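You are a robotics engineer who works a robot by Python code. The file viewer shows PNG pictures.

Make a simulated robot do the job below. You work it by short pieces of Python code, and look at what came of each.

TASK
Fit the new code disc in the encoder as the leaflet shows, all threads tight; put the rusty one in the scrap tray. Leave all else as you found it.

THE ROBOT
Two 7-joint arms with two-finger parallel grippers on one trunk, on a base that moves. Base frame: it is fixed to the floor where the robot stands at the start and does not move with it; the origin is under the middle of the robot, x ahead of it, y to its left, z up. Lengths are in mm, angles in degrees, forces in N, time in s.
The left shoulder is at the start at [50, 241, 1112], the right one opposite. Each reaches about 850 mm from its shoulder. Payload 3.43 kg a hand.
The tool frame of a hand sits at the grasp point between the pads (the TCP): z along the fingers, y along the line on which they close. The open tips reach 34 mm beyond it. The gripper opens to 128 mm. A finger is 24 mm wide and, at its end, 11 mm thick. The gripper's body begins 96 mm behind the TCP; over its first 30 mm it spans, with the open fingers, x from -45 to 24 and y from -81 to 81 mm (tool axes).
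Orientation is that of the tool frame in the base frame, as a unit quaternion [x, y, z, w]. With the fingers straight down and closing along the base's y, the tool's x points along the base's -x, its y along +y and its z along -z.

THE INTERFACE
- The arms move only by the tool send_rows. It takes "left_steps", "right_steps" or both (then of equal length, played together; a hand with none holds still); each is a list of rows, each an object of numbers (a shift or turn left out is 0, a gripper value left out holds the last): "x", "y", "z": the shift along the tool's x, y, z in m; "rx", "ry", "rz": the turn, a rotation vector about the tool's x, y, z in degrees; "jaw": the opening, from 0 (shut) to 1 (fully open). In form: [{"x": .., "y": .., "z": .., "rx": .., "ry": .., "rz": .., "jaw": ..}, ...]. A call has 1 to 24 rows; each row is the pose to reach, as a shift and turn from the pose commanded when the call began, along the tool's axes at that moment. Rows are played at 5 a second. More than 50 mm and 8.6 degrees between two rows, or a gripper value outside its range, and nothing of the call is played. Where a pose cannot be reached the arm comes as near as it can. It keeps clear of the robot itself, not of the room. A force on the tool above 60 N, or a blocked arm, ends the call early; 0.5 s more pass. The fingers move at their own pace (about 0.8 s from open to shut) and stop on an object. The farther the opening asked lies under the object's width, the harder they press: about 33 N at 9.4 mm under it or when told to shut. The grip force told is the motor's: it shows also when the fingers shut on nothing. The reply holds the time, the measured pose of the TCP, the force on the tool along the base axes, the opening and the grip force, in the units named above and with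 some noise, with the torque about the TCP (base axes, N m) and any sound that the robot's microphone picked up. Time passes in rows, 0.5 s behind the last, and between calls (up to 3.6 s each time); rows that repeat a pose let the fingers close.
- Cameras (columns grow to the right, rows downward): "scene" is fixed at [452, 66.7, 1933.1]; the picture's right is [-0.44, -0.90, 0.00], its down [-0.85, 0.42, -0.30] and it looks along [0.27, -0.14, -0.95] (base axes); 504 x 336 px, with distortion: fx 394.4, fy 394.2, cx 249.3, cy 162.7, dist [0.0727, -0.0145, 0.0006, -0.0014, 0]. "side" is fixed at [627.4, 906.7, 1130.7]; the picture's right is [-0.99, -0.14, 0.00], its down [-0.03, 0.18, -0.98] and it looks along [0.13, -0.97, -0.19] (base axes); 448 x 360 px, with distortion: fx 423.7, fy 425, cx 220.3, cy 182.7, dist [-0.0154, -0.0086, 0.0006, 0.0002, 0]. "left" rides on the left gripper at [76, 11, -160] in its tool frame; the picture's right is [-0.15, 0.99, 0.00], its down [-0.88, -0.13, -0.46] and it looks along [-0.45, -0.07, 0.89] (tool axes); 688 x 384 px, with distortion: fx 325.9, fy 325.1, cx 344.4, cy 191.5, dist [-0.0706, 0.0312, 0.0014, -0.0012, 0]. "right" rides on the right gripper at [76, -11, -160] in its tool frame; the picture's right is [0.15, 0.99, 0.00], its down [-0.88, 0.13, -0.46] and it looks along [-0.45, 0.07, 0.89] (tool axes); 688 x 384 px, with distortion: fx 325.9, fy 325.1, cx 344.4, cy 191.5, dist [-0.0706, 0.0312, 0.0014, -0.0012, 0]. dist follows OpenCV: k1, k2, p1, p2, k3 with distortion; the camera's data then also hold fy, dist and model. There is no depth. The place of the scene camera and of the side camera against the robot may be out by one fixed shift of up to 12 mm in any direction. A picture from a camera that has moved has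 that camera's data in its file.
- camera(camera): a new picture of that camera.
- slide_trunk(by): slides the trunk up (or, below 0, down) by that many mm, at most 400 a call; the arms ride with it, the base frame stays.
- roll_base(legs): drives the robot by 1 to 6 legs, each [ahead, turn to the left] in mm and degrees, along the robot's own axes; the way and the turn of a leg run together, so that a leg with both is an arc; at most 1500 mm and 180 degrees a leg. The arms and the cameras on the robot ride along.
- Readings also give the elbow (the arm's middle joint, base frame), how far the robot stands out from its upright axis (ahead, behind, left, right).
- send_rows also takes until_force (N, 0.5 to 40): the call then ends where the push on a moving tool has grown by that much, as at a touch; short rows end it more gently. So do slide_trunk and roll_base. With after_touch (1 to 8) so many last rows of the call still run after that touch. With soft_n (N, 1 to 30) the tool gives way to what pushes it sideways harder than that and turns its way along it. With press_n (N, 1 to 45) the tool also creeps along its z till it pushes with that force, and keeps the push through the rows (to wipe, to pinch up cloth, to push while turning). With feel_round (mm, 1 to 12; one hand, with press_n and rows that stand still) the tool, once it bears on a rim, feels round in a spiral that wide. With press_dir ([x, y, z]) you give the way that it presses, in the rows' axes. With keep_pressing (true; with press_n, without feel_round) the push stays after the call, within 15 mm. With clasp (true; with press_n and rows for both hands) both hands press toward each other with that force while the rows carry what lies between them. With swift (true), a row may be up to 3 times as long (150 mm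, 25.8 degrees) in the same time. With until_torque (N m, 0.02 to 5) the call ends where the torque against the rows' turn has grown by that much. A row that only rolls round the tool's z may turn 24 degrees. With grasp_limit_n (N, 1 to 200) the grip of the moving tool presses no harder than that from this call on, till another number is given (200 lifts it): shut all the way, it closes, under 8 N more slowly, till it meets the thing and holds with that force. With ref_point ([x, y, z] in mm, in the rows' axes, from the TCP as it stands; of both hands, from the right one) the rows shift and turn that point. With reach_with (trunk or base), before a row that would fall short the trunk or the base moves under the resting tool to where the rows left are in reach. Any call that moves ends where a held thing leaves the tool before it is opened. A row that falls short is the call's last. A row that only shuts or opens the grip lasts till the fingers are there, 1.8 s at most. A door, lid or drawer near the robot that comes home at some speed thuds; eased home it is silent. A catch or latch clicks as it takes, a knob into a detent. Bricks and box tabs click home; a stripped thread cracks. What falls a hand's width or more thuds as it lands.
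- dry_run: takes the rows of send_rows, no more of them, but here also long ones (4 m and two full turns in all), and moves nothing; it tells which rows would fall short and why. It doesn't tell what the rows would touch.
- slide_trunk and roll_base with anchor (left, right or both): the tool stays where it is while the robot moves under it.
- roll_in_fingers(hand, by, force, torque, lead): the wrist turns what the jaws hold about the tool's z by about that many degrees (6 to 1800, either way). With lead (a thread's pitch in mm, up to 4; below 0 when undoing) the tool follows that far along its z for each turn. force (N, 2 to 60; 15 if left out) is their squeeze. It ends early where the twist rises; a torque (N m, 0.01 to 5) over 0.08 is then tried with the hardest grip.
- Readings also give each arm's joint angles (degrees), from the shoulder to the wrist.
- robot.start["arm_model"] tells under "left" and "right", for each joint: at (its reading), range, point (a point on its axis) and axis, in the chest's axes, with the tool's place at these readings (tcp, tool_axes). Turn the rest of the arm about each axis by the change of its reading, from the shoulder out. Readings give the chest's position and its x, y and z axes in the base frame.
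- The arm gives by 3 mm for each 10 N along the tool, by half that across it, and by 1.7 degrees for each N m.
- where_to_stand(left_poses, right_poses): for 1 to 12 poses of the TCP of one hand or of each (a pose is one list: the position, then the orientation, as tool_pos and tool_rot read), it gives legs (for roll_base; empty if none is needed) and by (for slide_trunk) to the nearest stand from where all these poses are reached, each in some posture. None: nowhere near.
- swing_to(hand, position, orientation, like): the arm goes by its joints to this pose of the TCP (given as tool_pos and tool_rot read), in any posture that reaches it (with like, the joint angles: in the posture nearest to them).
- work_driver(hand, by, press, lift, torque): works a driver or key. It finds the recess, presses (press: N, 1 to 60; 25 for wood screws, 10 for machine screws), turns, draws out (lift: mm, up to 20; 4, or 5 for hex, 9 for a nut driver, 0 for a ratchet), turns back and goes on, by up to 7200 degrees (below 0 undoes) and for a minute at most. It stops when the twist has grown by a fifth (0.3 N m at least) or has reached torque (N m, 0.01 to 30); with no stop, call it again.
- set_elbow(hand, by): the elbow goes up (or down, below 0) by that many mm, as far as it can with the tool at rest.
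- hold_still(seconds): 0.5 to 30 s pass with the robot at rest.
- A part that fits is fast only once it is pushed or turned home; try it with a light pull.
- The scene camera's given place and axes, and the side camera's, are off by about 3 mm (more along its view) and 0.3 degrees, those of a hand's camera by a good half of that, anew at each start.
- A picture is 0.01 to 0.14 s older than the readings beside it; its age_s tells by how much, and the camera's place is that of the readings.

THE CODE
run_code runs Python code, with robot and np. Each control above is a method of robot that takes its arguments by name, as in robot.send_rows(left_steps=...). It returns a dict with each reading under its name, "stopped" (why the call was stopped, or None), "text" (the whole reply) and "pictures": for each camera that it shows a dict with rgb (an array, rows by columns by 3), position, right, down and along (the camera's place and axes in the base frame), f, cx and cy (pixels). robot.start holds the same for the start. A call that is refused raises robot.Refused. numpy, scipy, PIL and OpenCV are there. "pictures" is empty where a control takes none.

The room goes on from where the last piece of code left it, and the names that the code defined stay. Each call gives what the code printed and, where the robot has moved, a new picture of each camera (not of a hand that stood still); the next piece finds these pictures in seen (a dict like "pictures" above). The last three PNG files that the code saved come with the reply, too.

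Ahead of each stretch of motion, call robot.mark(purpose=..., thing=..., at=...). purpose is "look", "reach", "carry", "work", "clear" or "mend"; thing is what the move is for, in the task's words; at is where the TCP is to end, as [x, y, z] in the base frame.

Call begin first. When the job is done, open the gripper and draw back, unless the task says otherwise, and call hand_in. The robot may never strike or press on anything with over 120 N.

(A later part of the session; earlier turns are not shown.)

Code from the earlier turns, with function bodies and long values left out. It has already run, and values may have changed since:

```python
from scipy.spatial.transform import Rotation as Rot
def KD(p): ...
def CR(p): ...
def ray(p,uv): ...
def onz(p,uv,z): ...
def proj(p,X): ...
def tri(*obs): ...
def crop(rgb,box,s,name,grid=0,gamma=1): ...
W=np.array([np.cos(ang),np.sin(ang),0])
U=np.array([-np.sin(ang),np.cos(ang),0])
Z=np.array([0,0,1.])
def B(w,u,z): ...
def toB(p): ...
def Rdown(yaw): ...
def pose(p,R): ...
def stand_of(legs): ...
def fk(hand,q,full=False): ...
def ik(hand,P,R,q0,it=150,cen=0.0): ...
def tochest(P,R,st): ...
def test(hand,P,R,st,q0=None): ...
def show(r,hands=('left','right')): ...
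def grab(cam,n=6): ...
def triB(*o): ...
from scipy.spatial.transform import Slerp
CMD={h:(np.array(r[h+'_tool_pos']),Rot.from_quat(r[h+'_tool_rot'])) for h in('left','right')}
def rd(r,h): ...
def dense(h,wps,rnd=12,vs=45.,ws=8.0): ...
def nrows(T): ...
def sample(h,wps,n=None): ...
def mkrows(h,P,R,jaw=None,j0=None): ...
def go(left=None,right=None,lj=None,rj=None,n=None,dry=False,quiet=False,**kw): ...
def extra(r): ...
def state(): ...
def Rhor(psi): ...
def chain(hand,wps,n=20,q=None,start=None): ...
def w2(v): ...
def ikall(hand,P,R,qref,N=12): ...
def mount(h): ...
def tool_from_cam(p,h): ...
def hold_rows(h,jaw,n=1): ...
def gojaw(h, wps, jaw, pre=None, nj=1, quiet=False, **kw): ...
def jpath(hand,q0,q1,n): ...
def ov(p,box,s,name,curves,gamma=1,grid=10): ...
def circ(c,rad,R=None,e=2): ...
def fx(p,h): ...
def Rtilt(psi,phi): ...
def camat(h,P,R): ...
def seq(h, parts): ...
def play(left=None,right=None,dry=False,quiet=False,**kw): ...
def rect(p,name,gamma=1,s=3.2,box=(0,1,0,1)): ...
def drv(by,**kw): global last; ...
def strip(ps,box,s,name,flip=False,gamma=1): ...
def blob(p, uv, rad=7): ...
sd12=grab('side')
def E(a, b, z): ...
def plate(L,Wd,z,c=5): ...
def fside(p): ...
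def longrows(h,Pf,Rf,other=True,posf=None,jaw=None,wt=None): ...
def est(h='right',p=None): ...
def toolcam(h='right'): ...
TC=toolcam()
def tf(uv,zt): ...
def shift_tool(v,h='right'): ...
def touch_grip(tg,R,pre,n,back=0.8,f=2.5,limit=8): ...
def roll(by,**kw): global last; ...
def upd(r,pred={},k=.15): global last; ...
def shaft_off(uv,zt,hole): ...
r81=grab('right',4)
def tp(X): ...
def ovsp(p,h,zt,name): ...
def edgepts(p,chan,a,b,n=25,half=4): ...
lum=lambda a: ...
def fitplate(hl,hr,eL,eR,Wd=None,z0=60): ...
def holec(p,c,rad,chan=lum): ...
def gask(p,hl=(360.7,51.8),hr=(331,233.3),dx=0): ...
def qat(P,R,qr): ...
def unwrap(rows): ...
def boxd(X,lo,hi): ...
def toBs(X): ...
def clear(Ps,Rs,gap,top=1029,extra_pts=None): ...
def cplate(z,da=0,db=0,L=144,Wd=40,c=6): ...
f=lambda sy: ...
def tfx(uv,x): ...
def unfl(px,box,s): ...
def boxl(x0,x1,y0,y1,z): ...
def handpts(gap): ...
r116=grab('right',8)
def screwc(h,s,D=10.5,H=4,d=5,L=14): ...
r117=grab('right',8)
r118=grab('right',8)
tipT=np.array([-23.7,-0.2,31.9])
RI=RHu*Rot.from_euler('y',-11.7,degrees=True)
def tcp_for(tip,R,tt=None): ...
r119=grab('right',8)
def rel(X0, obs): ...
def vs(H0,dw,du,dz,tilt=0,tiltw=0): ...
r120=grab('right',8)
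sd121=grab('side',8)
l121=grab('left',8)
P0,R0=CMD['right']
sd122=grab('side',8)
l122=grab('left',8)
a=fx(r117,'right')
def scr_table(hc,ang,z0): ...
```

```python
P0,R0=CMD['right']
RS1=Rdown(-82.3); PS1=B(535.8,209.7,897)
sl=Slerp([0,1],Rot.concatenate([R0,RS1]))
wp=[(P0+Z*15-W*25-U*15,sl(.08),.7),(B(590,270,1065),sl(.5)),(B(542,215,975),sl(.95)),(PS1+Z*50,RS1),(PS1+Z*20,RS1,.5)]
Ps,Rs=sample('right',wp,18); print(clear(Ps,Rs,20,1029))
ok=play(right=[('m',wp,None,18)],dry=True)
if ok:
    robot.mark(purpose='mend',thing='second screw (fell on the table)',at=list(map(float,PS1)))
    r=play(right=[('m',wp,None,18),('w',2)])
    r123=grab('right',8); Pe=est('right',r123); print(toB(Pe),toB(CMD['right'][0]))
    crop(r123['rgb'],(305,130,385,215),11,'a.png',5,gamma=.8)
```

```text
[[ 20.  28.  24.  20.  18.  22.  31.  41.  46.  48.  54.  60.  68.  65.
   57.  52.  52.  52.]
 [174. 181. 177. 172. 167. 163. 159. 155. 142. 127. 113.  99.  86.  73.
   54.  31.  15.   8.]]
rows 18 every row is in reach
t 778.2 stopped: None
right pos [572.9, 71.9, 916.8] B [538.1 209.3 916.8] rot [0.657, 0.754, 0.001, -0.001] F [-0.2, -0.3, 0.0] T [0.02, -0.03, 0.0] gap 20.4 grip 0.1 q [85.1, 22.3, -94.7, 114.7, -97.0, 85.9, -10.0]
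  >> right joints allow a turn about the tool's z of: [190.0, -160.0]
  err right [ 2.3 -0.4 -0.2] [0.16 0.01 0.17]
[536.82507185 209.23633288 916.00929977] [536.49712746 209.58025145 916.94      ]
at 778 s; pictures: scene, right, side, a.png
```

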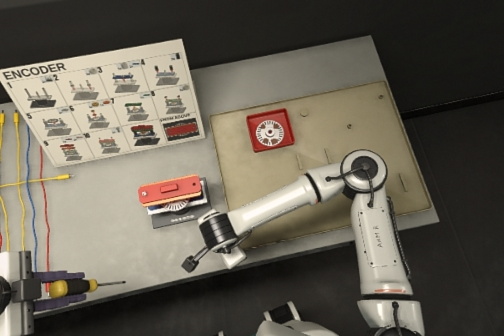

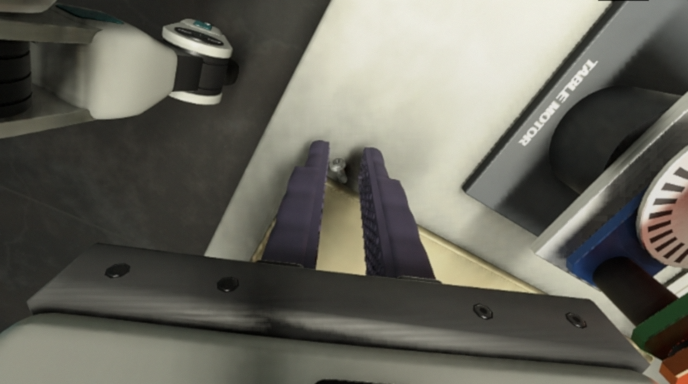

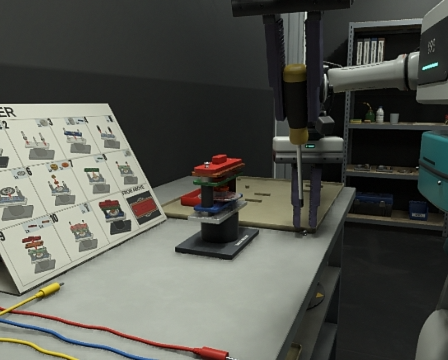

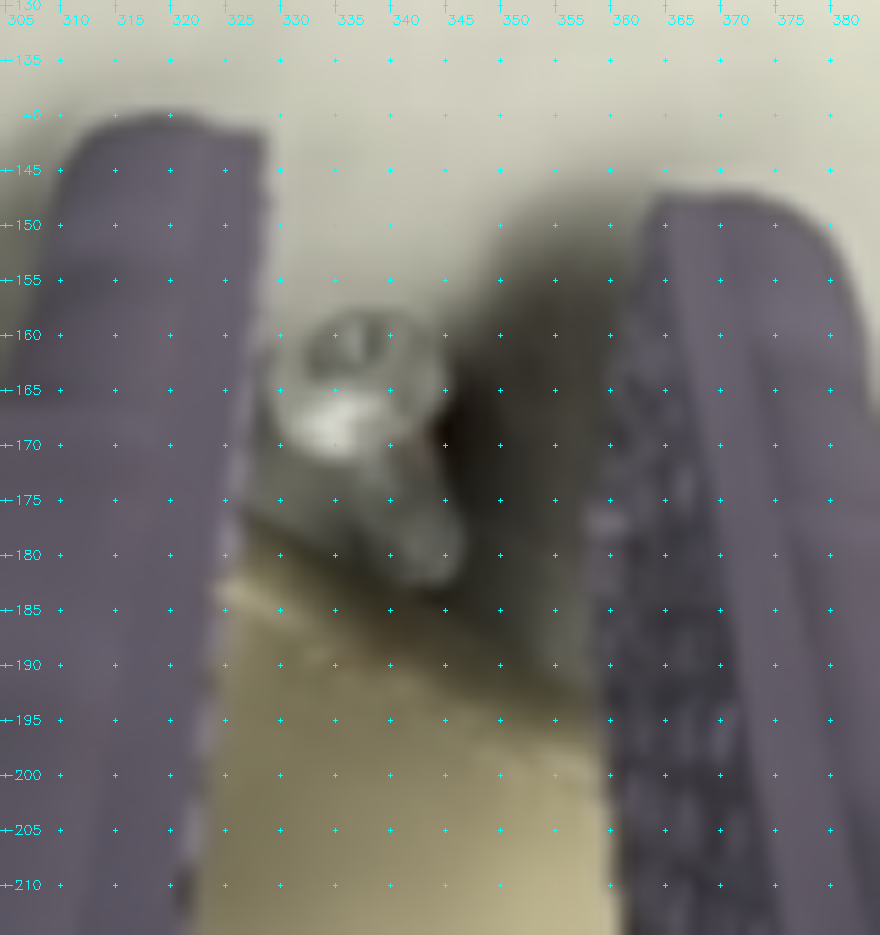

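```python
zt=916.4
h=tf((336,162),zt-868.9); t=tf((342.7,180),zt-865.5); print(h.round(1),t.round(1),np.linalg.norm(h-t),np.degrees(np.arctan2((t-h)[1],-(t-h)[0])))
r1_,r2_=tf((326,183),zt-873),tf((357,198.5),zt-873); print('rim top',r1_.round(1),r2_.round(1))
r3,r4=tf((327,176),zt-863),tf((357,192.5),zt-863); print('rim foot',r3.round(1),r4.round(1))
ov(dict(TC,rgb=r123['rgb']),(320,150,362,200),18,'a.png',screwc(h,t-h),grid=0,gamma=.8)
```

```text
[-7.5 -4.3 47.5] [-21.9   2.4  50.9] 16.254776768458992 24.977212473824594
rim top [-22.4  -9.2  43.4] [-31.3  14.   43.4]
rim foot [-21.6  -9.1  53.4] [-31.6  14.4  53.4]
at 778 s; pictures: a.png
```

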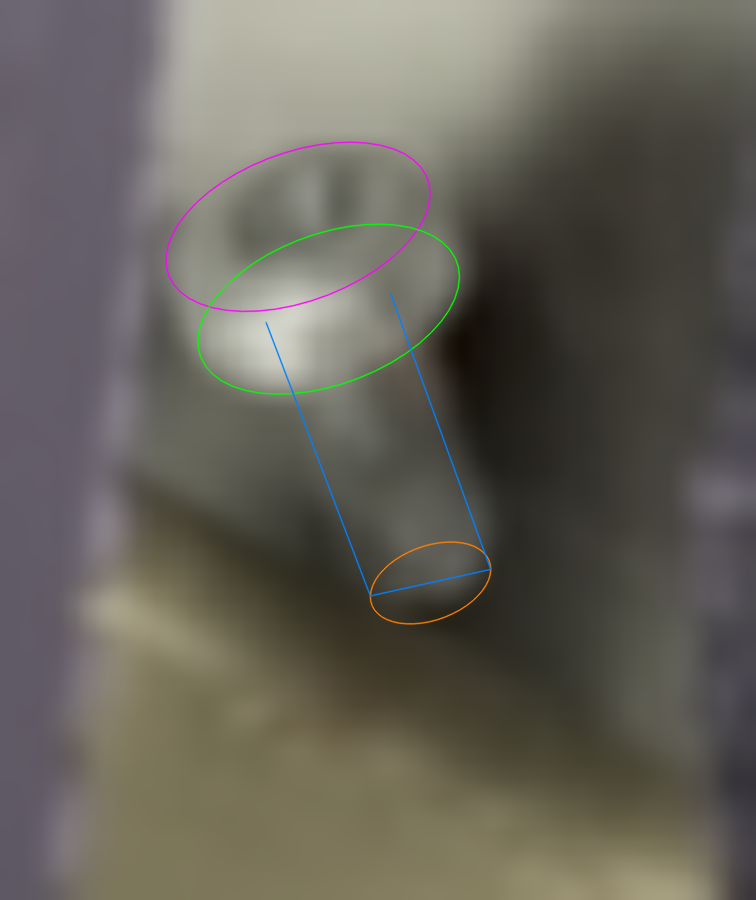

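```python
R1=CMD['right'][1]
P1=shift_tool([0.3,-1.2,0]); Pa=P1.copy(); Pa[2]=910; Pb=P1.copy(); Pb[2]=895
r=play(right=[('m',[(Pa,R1)],None,1),('w',1),('m',[(Pb,R1)],None,5)],until_force=2.5)
r124=grab('right',8); Pe=est('right',r124); print(toB(Pe),toB(CMD['right'][0]))
crop(r124['rgb'],(305,130,385,215),11,'a.png',5,gamma=.7)
```

```text
t 780.0 stopped: None
right pos [569.3, 72.2, 893.9] B [534.6 208.7 893.9] rot [0.657, 0.754, 0.001, -0.001] F [0.0, 0.1, -0.5] T [0.01, -0.04, 0.03] gap 20.4 grip 0.0 q [82.8, 22.0, -96.7, 114.2, -100.0, 84.2, -9.6]
  >> right joints allow a turn about the tool's z of: [190.0, -160.0]
  err right [-0.7 -0.7 -1.1] [0.11 0.01 0.12]
[534.17482505 209.60187478 893.8983277 ] [535.05791579 209.20290228 894.67      ]
at 780 s; pictures: scene, right, side, a.png
```

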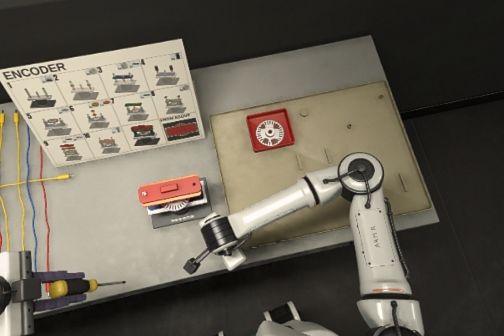

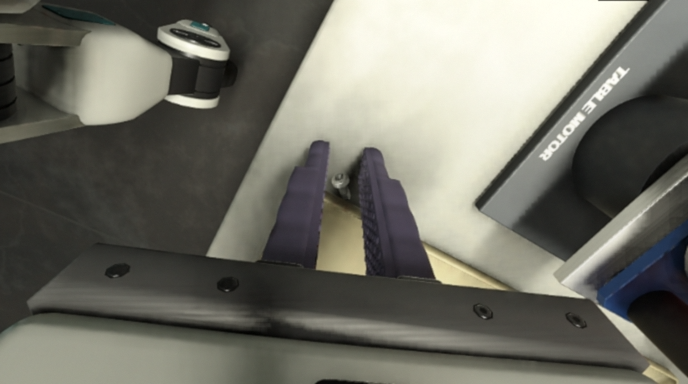

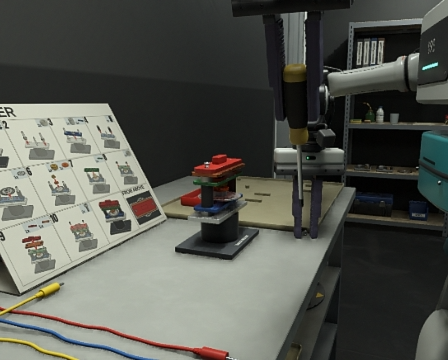

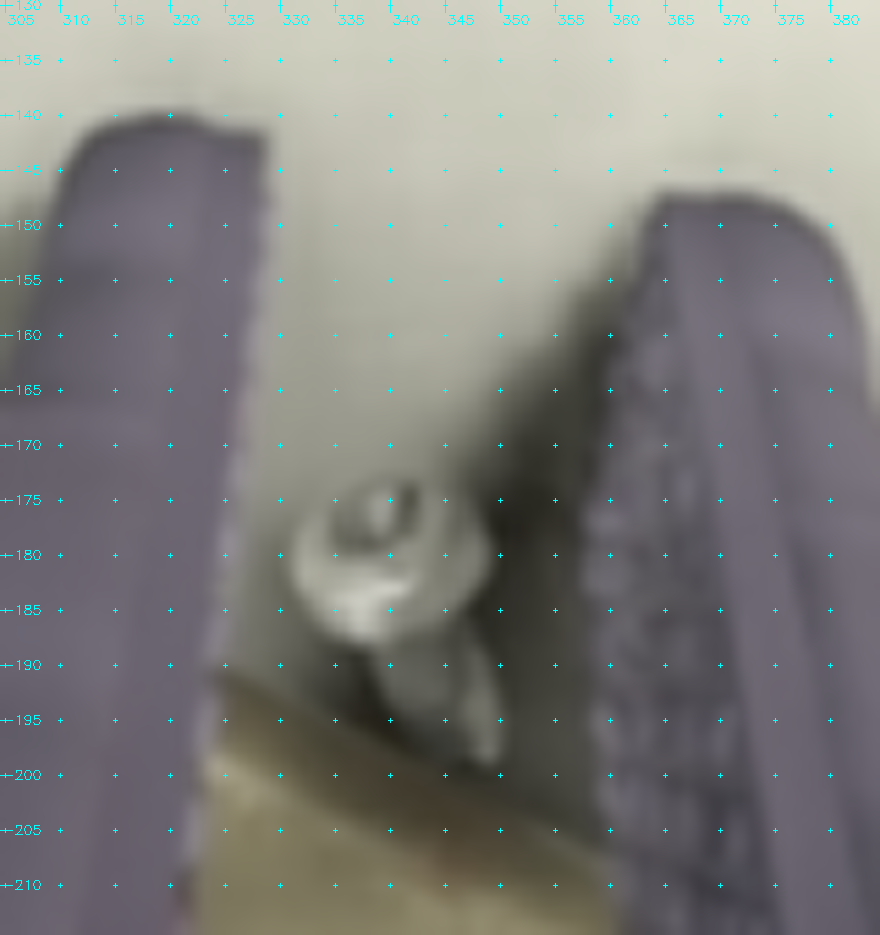

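```python
Pb=CMD['right'][0]-Z*4.5
r=play(right=[('m',[(Pb,R1)],None,4)],until_force=2.5)
r125=grab('right',8); Pe=est('right',r125); print(toB(Pe),toB(CMD['right'][0]))
crop(r125['rgb'],(305,130,385,215),11,'a.png',5,gamma=.7)
```

```text
t 781.1 stopped: stopped in row 3 (right hand): the force on the tool changed by as much as was asked; the commanded pose now lies on the row's line, as far along as the tool got
right pos [569.2, 72.2, 893.6] B [534.5 208.7 893.6] rot [0.657, 0.754, 0.001, 0.0] F [-0.2, -0.4, 0.5] T [-0.01, 0.01, -0.01] gap 20.4 grip 0.0 q [82.8, 21.9, -96.7, 114.2, -100.1, 84.2, -9.6]
  >> right joints allow a turn about the tool's z of: [190.0, -160.0]
  >> stopped in row 3 (right hand): the force on the tool changed by as much as was asked; the commanded pose now lies on the row's line, as far along as the tool got
  err right [-0.6 -0.5  3.4] [ 0.04 -0.08  0.12]
[534.08028085 209.64718236 893.61597739] [535.05791579 209.20290228 893.6       ]
at 781 s; pictures: scene, side, a.png
```

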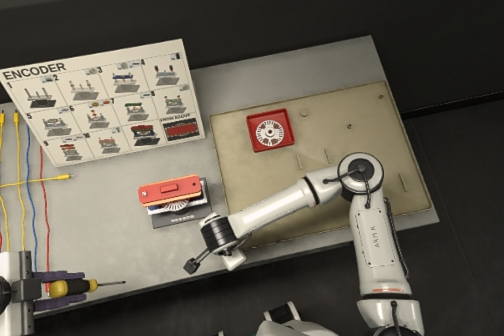

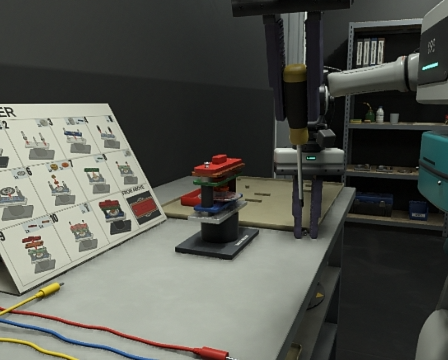

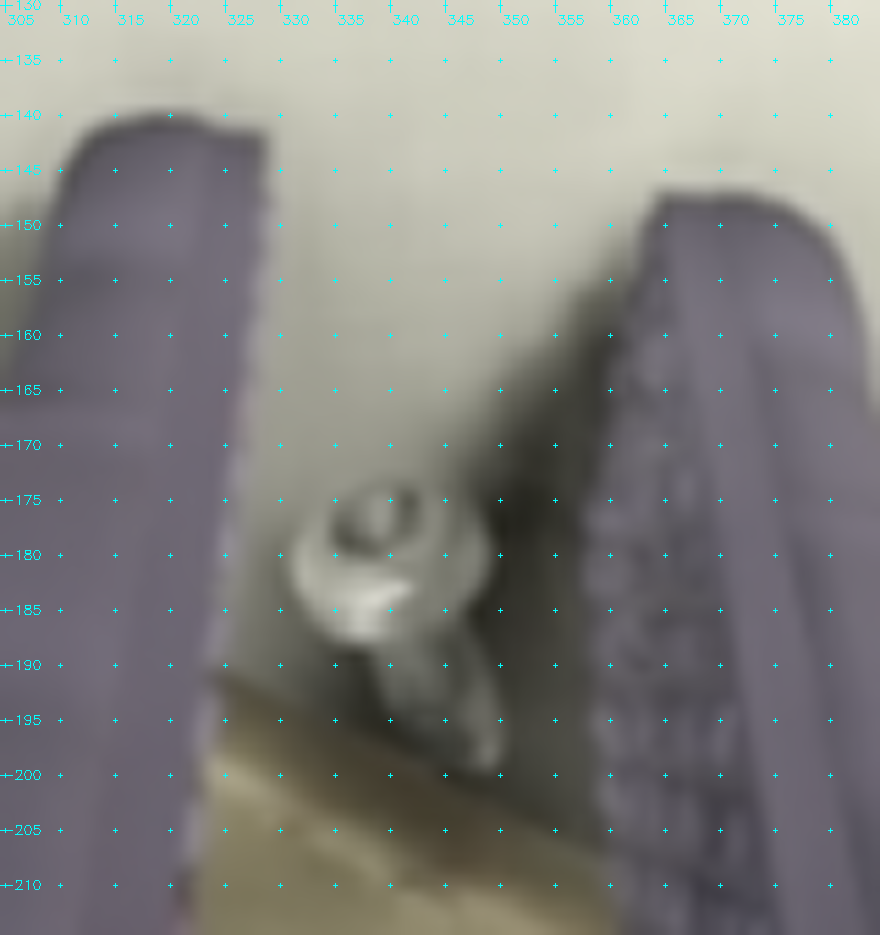

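```python
h=tf((338.7,177.7),28.1); t=tf((345.8,197),31.5); print(h.round(1),t.round(1),np.linalg.norm(h-t),np.degrees(np.arctan2((t-h)[1],-(t-h)[0])))
print('rim foot',tf((324,191),34).round(1),tf((357,206.5),34).round(1),'top',tf((324,198.5),21).round(1),tf((357,213.5),21).round(1))
ov(dict(TC,rgb=r125['rgb']),(320,162,362,212),18,'a.png',screwc(h,t-h,L=13.5),grid=0,gamma=.7)
```

```text
[-10.   -1.8  28.1] [-25.    5.   31.5] 16.742216910108098 24.534164786811832
rim foot [-23.9  -9.9  34. ] [-32.5  13.9  34. ] top [-22.5  -9.3  21. ] [-30.3  13.1  21. ]
at 781 s; pictures: a.png
```

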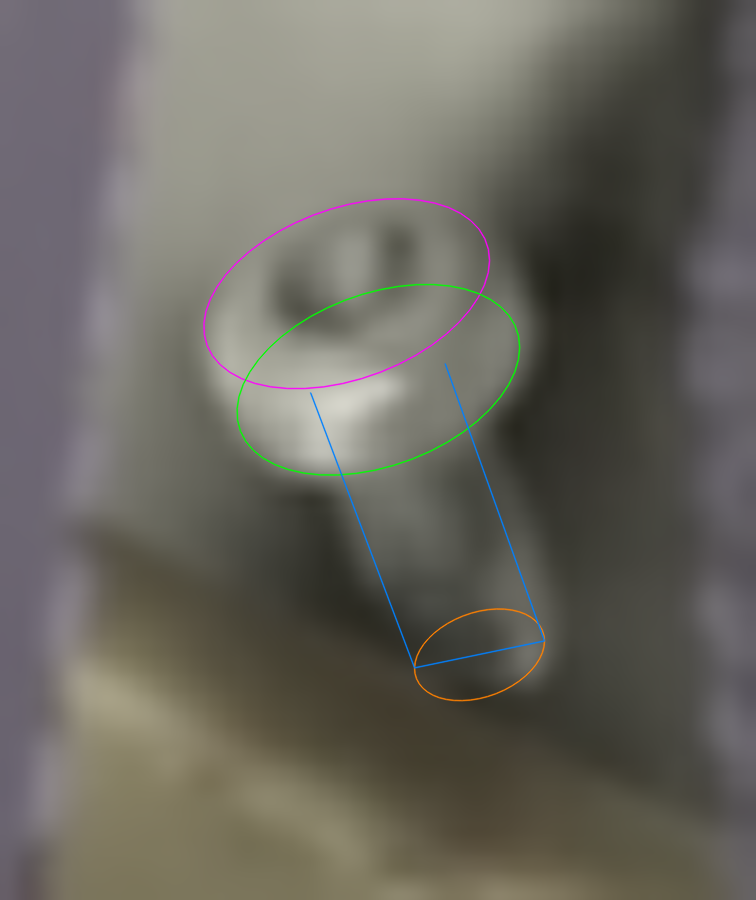

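```python
Pa=shift_tool([-3.2,3.0,-0.6]); Pb=shift_tool([-2.2,6.3,-0.6])
rows,end=seq('right',[('m',[(Pa,R1)],None,2),('w',1),('m',[(Pb,R1)],None,3),('w',2)])
for i,j in zip(range(3,8),(17,15.5,14.5,14.5,14.5)): rows[i]['jaw']=j/128
r=robot.send_rows(right_steps=rows,grasp_limit_n=6); upd(r,{'right':end}); show(r,('right',)); extra(r)
r126=grab('right',8); Pe=est('right',r126); print(toB(Pe),toB(CMD['right'][0]))
crop(r126['rgb'],(305,130,385,215),11,'a.png',5,gamma=.7)
```

```text
t 783.3 stopped: None
right pos [574.8, 70.9, 896.0] B [540.2 208.8 896. ] rot [0.657, 0.754, 0.001, -0.001] F [0.5, 1.2, -0.2] T [0.01, 0.0, -0.01] gap 14.2 grip 0.1 q [82.9, 22.2, -96.4, 113.2, -99.7, 84.2, -10.9]
  >> right joints allow a turn about the tool's z of: [190.0, -160.0]
[540.23053342 208.90914865 895.19398164] [541.27003722 209.29174597 894.73894906]
at 783 s; pictures: scene, right, side, a.png
```

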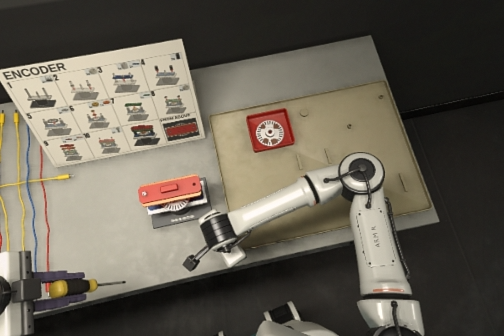

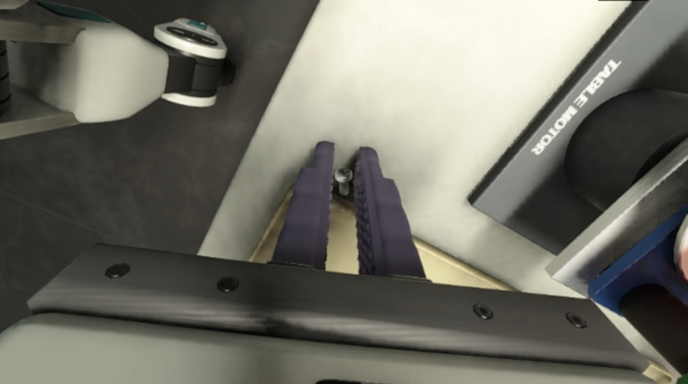

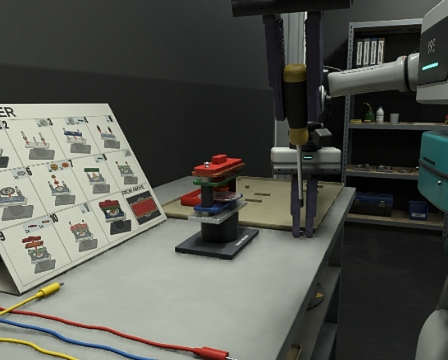

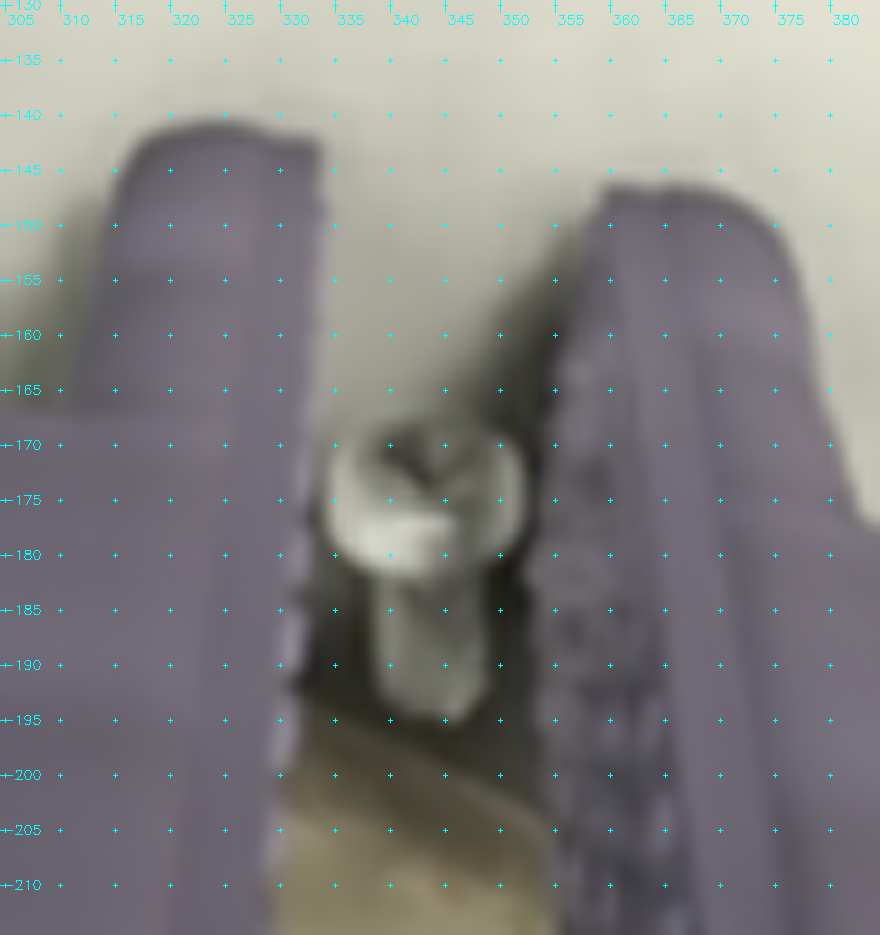

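```python
h=tf((343.2,171.7),29.8); t=tf((344,192.5),33.2); ang=np.degrees(np.arctan2((t-h)[1],-(t-h)[0])); print(h.round(1),t.round(1),np.linalg.norm(h-t),ang)
ra,rb=tf((332,193.3),35.7),tf((353,203.5),35.7); print('rim foot',ra.round(1),rb.round(1))
ov(dict(TC,rgb=r126['rgb']),(322,158,364,208),18,'a.png',screwc(h,t-h,L=13.5),grid=0,gamma=.7)
Rz_=Rot.from_euler('z',-ang,degrees=True); newP=h-Rz_.apply([-7,0,29.8]); cn=newP+Rz_.apply([-12,-18.2,34]); print(newP.round(1),cn.round(1))
n_=np.cross(rb-ra,[0,0,1]); n_/=np.linalg.norm(n_); print('clear',(cn-ra)@n_)
```

```text
[-6.2  0.5 29.8] [-22.7   3.4  33.2] 17.015796513433145 10.117564922645794
rim foot [-25.7  -4.3  35.7] [-31.5  11.   35.7]
[ 0.6 -0.7 -0. ] [-14.4 -16.5  34. ]
clear 6.349737784982653
at 783 s; pictures: a.png
```

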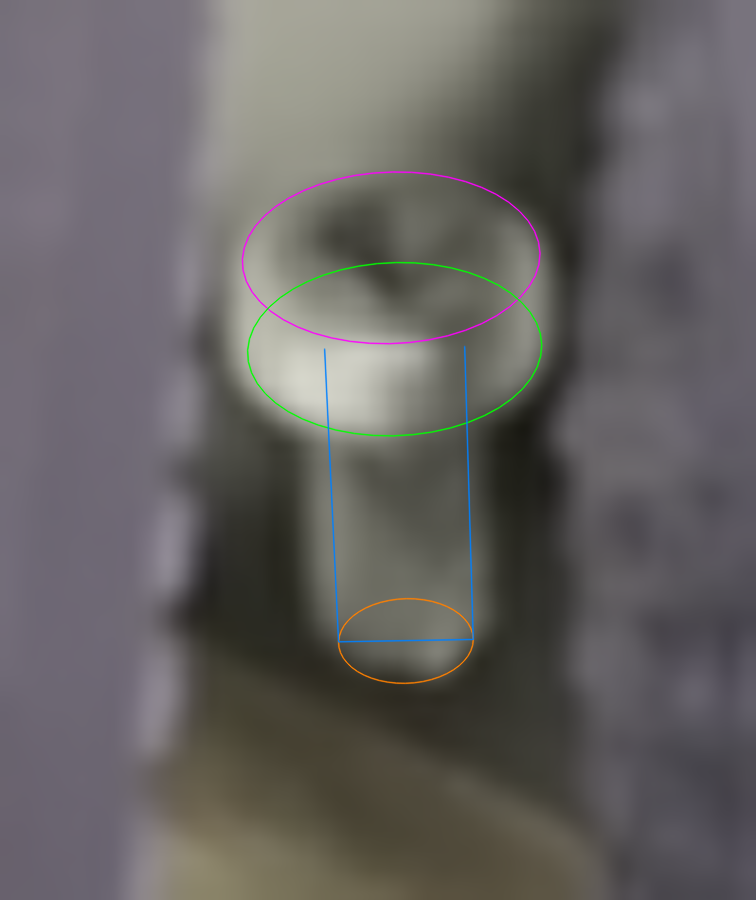

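```python
R2=R1*Rot.from_euler('z',-9.5,degrees=True)
Pa=shift_tool([0.4,-0.8,0]); Pb=Pa.copy(); Pb[2]=893.4
r=play(right=[('m',[(Pb,R2)],None,3),('w',1)],quiet=True)
r127=grab('right',8); show(r,('right',))
crop(r127['rgb'],(320,150,365,210),14,'a.png',5,gamma=.7)
```

```text
t 784.2 stopped: None
right pos [576.2, 73.1, 893.8] B [541.  211.3 893.8] rot [0.593, 0.805, 0.001, -0.001] F [-0.1, -0.5, -0.5] T [-0.02, 0.01, 0.02] gap 14.2 grip 0.1 q [83.2, 21.9, -96.9, 113.0, -99.5, 83.8, -20.3]
at 784 s; pictures: scene, right, side, a.png
```

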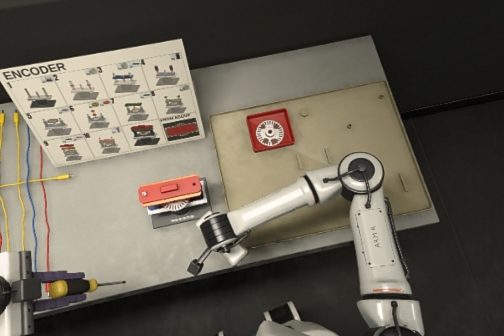

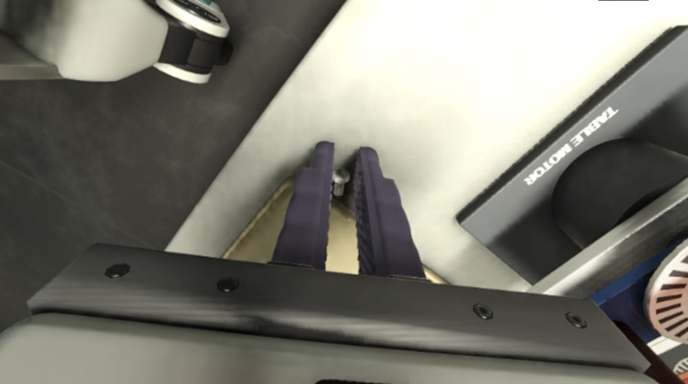

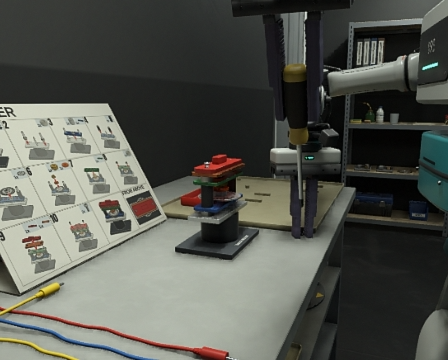

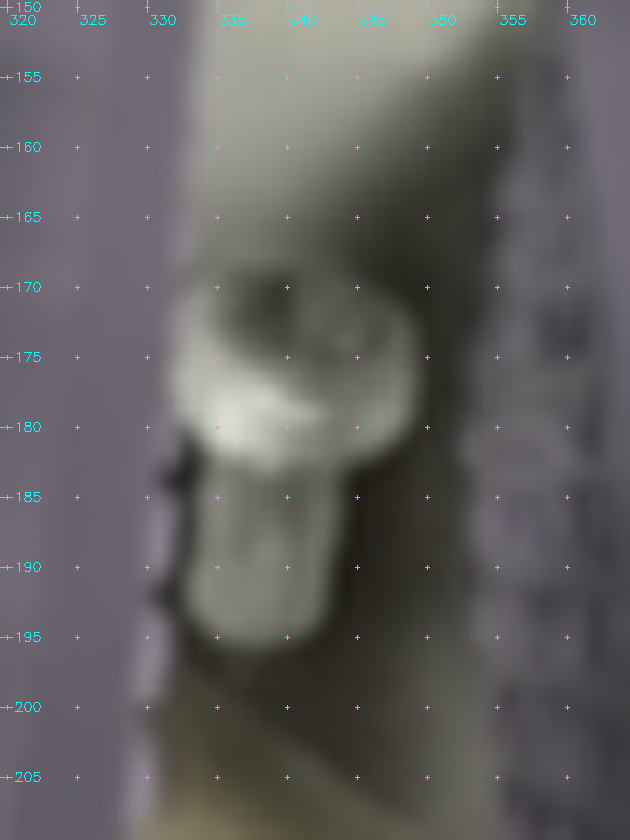

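```python
P1=shift_tool([0,-1.0,-0.3])
r=play(right=[('m',[(P1,CMD['right'][1])],None,1),('w',1),('j',0),('w',2)],grasp_limit_n=8)
r128=grab('right',8); Pe=est('right',r128); print(toB(Pe))
strip([r118,r128],(320,150,365,205),12,'a.png',gamma=.7)
```

```text
t 785.8 stopped: None
right pos [575.0, 71.1, 893.7] B [540.4 209.  893.7] rot [0.593, 0.805, 0.001, -0.001] F [-0.3, 0.6, 2.9] T [-0.06, -0.03, 0.03] gap 10.0 grip 12.2 q [83.2, 22.1, -96.9, 113.2, -99.6, 83.8, -20.1]
  >> right joints allow a turn about the tool's z of: [200.0, -150.0]
  err right [ 0.6 -0.4 -0.1] [ 0.08  0.01 -0.  ]
[539.78944563 209.70149292 893.52221074]
at 786 s; pictures: scene, right, side, a.png
```

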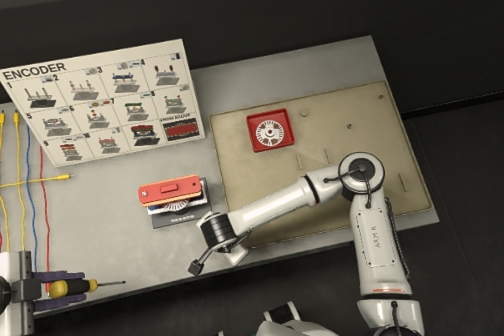

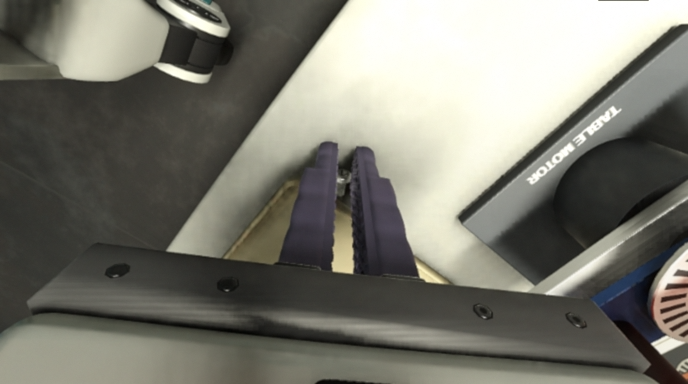

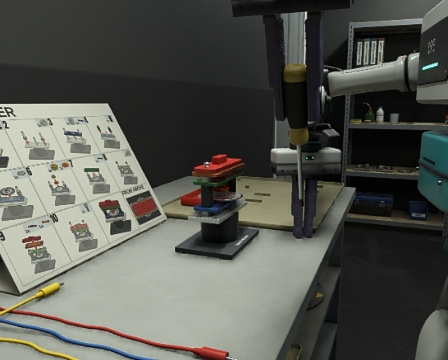

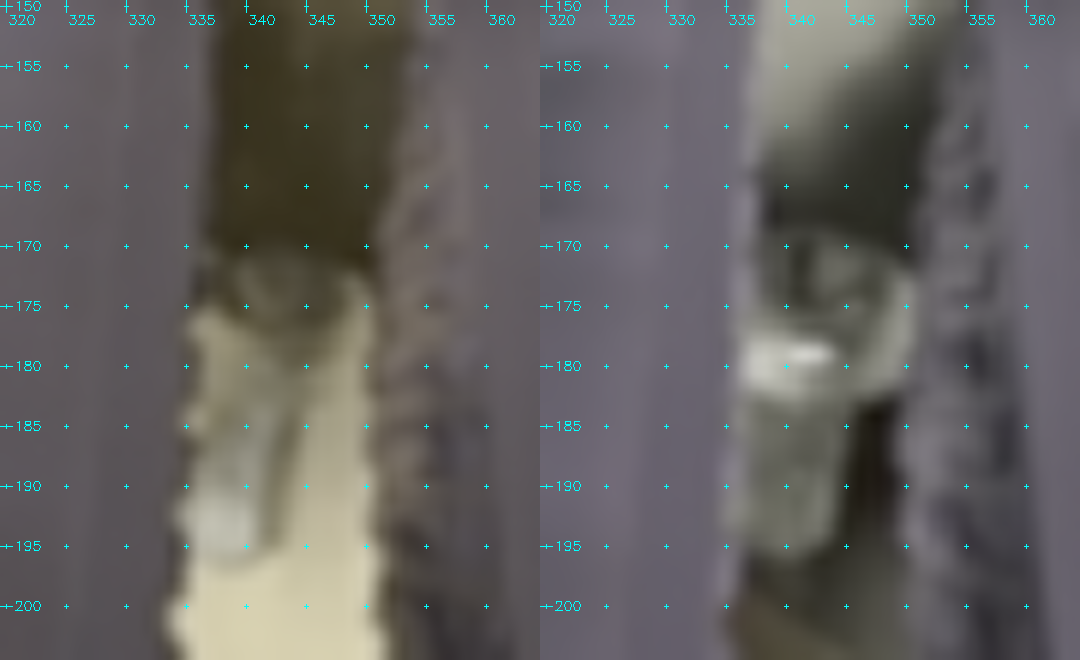

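```python
P0,R0=CMD['right']; sl=Slerp([0,1],Rot.concatenate([R0,RI]))
HR=B(680.2,248.0,1017)
Pe_=tcp_for(HR+Z*8,RI); print(toB(Pe_))
wp=[(P0+Z*25+U*3,R0,.4),(B(560,205,985),sl(.25)),(B(620,200,1075),sl(.7)),(Pe_+Z*28-U*10-W*8,RI)]
Ps,Rs=sample('right',wp,17); print(clear(Ps,Rs,10.5,1029,np.array([tipT])))
parts=[('m',wp,None,17),('m',[(Pe_+Z*10,RI,.4),(Pe_,RI,.25)]),('w',1)]
ok=play(right=parts,dry=True)
if ok:
    robot.mark(purpose='mend',thing='second screw (into the right hole of the cover)',at=list(map(float,Pe_-Z*16)))
    r=play(right=parts)
    r129=grab('right',8); sd129=grab('side',8); l129=grab('left',8); Pe=est('right',r129); print(toB(Pe))
    strip([r119,r129],(325,160,360,215),16,'a.png',gamma=.7)
    strip([l129],(480,210,525,250),18,'b.png',gamma=.7)
    strip([sd129],(215,130,250,170),20,'c.png',gamma=.7)
```

```text
[ 680.30773685  221.56831414 1054.67649533]
[[ 45.  45.  42.  45.  58.  72.  65.  57.  50.  41.  32.  27.  23.  21.
   19.  22.  24.]
 [ -8.   5.  21.  39.  57.  74.  87. 101. 115. 129. 144. 159. 165. 168.
  172. 176. 178.]]
rows 22 every row is in reach
t 790.4 stopped: None
right pos [711.8, 48.5, 1054.7] B [ 678.5  220.4 1054.7] rot [0.61, 0.479, 0.498, -0.387] F [0.1, 0.7, 0.6] T [-0.05, -0.01, 0.01] gap 10.0 grip 11.4 q [51.4, 50.3, -57.0, 101.5, -48.3, 41.5, -67.0]
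  >> right joints allow a turn about the tool's z of: [310.0, -120.0]
  err right [-1.8 -1.1  0. ] [-0.13 -0.26  0.35]
[ 678.17453164  221.82770047 1055.31822985]
at 790 s; pictures: scene, right, side, a.png, b.png, c.png
```

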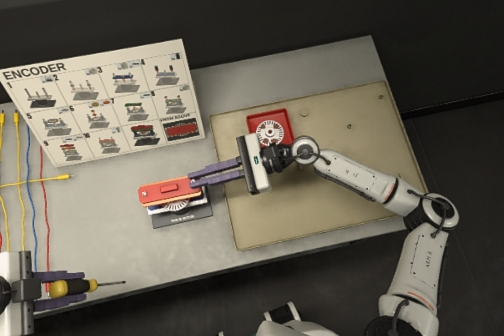

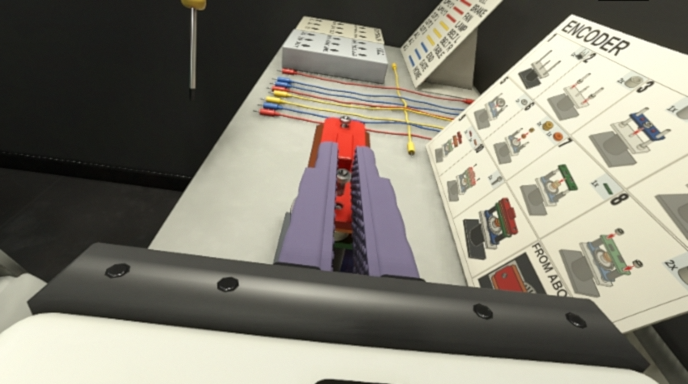

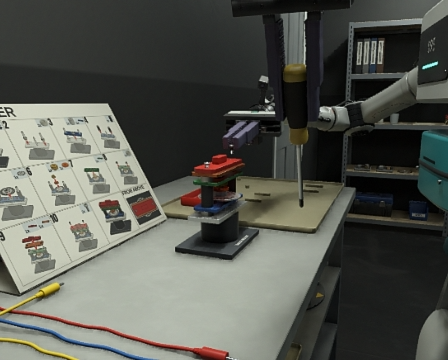

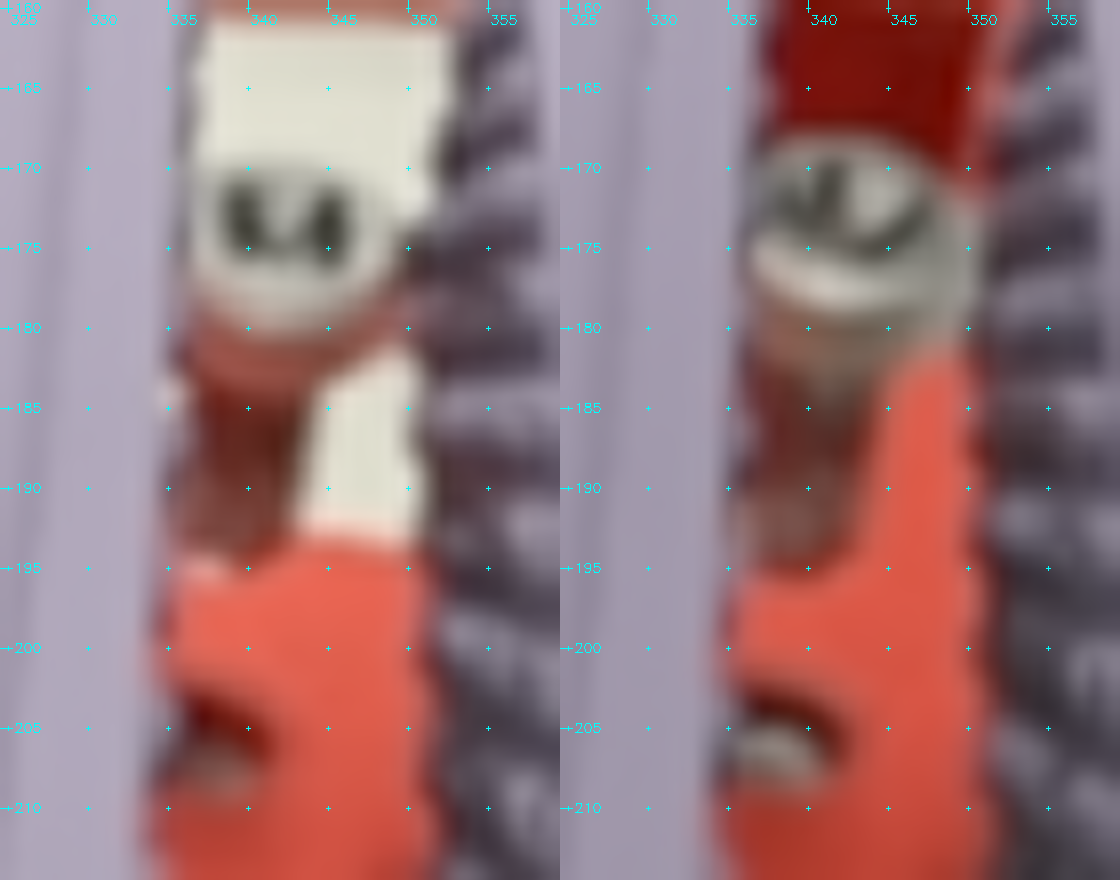

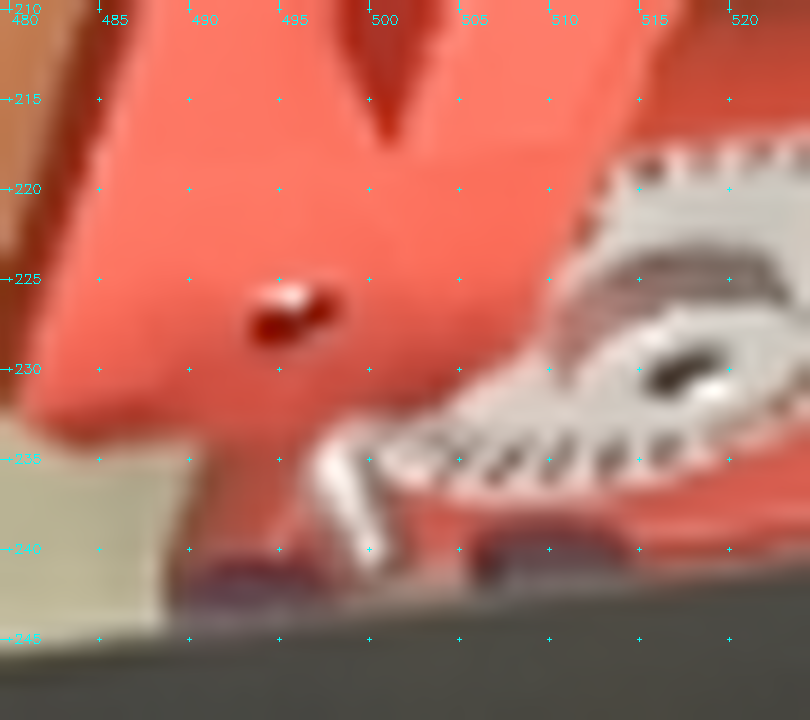

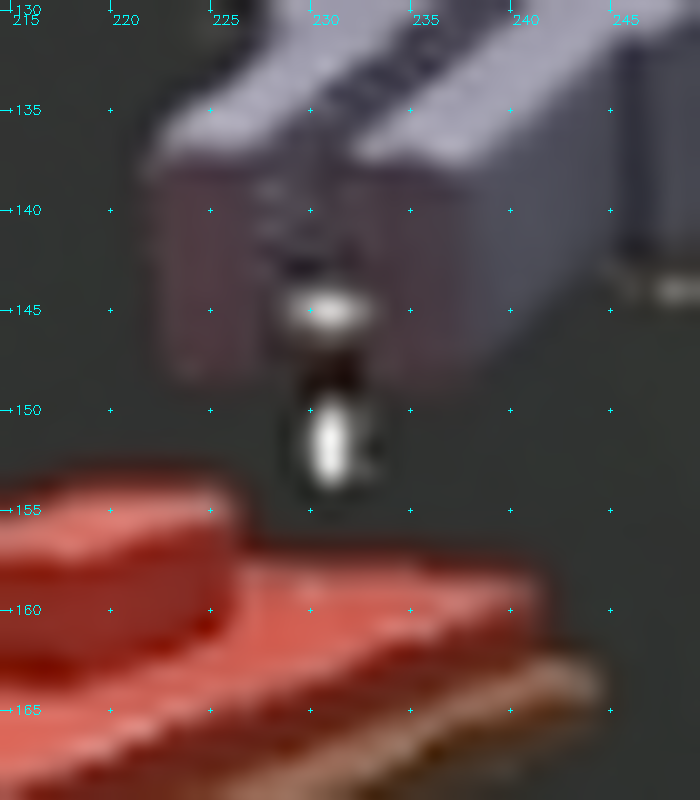

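```python
A,Lp,S=fx(r129,'right'),fx(l129,'left'),fside(sd129)
print('tip',rel(HR,[(A,(338.2,205.4),(339.2,192.8),1),(Lp,(495.8,227),(498.2,234.5),1),(S,(230,158.7),(231,154),1)]))
```

```text
tip (array([-1. , -0.4, 11.3]), array([-0.1,  0.2, -0.1, -0.4, -0.4, -1. ]))
at 790 s; pictures: none, as the robot has not moved
```

```python
P1=CMD['right'][0]-Z*8.3+W*0.8+U*0.4
r=play(right=[('m',[(P1,CMD['right'][1])],None,3)],until_force=2)
r130=grab('right',8); sd130=grab('side',8); l130=grab('left',8); Pe=est('right',r130); print(toB(Pe))
strip([r120,r130],(325,160,360,215),16,'a.png',gamma=.7)
Lp=fx(l130,'left'); H1=onz(Lp,(495.8,227),1017)
ov(Lp,(484,215,516,247),20,'b.png',vs(H1,0,0,2,0)+[circ(H1,3)],grid=5,gamma=.6)
strip([sd129,sd130],(220,140,242,165),20,'c.png',gamma=.7)
```

```text
t 791.4 stopped: None
right pos [713.8, 49.3, 1047.2] B [ 680.3  221.7 1047.2] rot [0.611, 0.479, 0.498, -0.386] F [-0.3, 0.3, 0.1] T [0.0, -0.02, -0.02] gap 10.0 grip 12.1 q [50.5, 49.7, -56.9, 100.6, -48.3, 41.6, -68.2]
  >> right joints allow a turn about the tool's z of: [310.0, -110.0]
  err right [-0.3  0.1  0.8] [-0.21 -0.18  0.13]
[ 680.31241162  223.49827936 1047.09443135]
at 791 s; pictures: scene, right, side, a.png, b.png, c.png
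```

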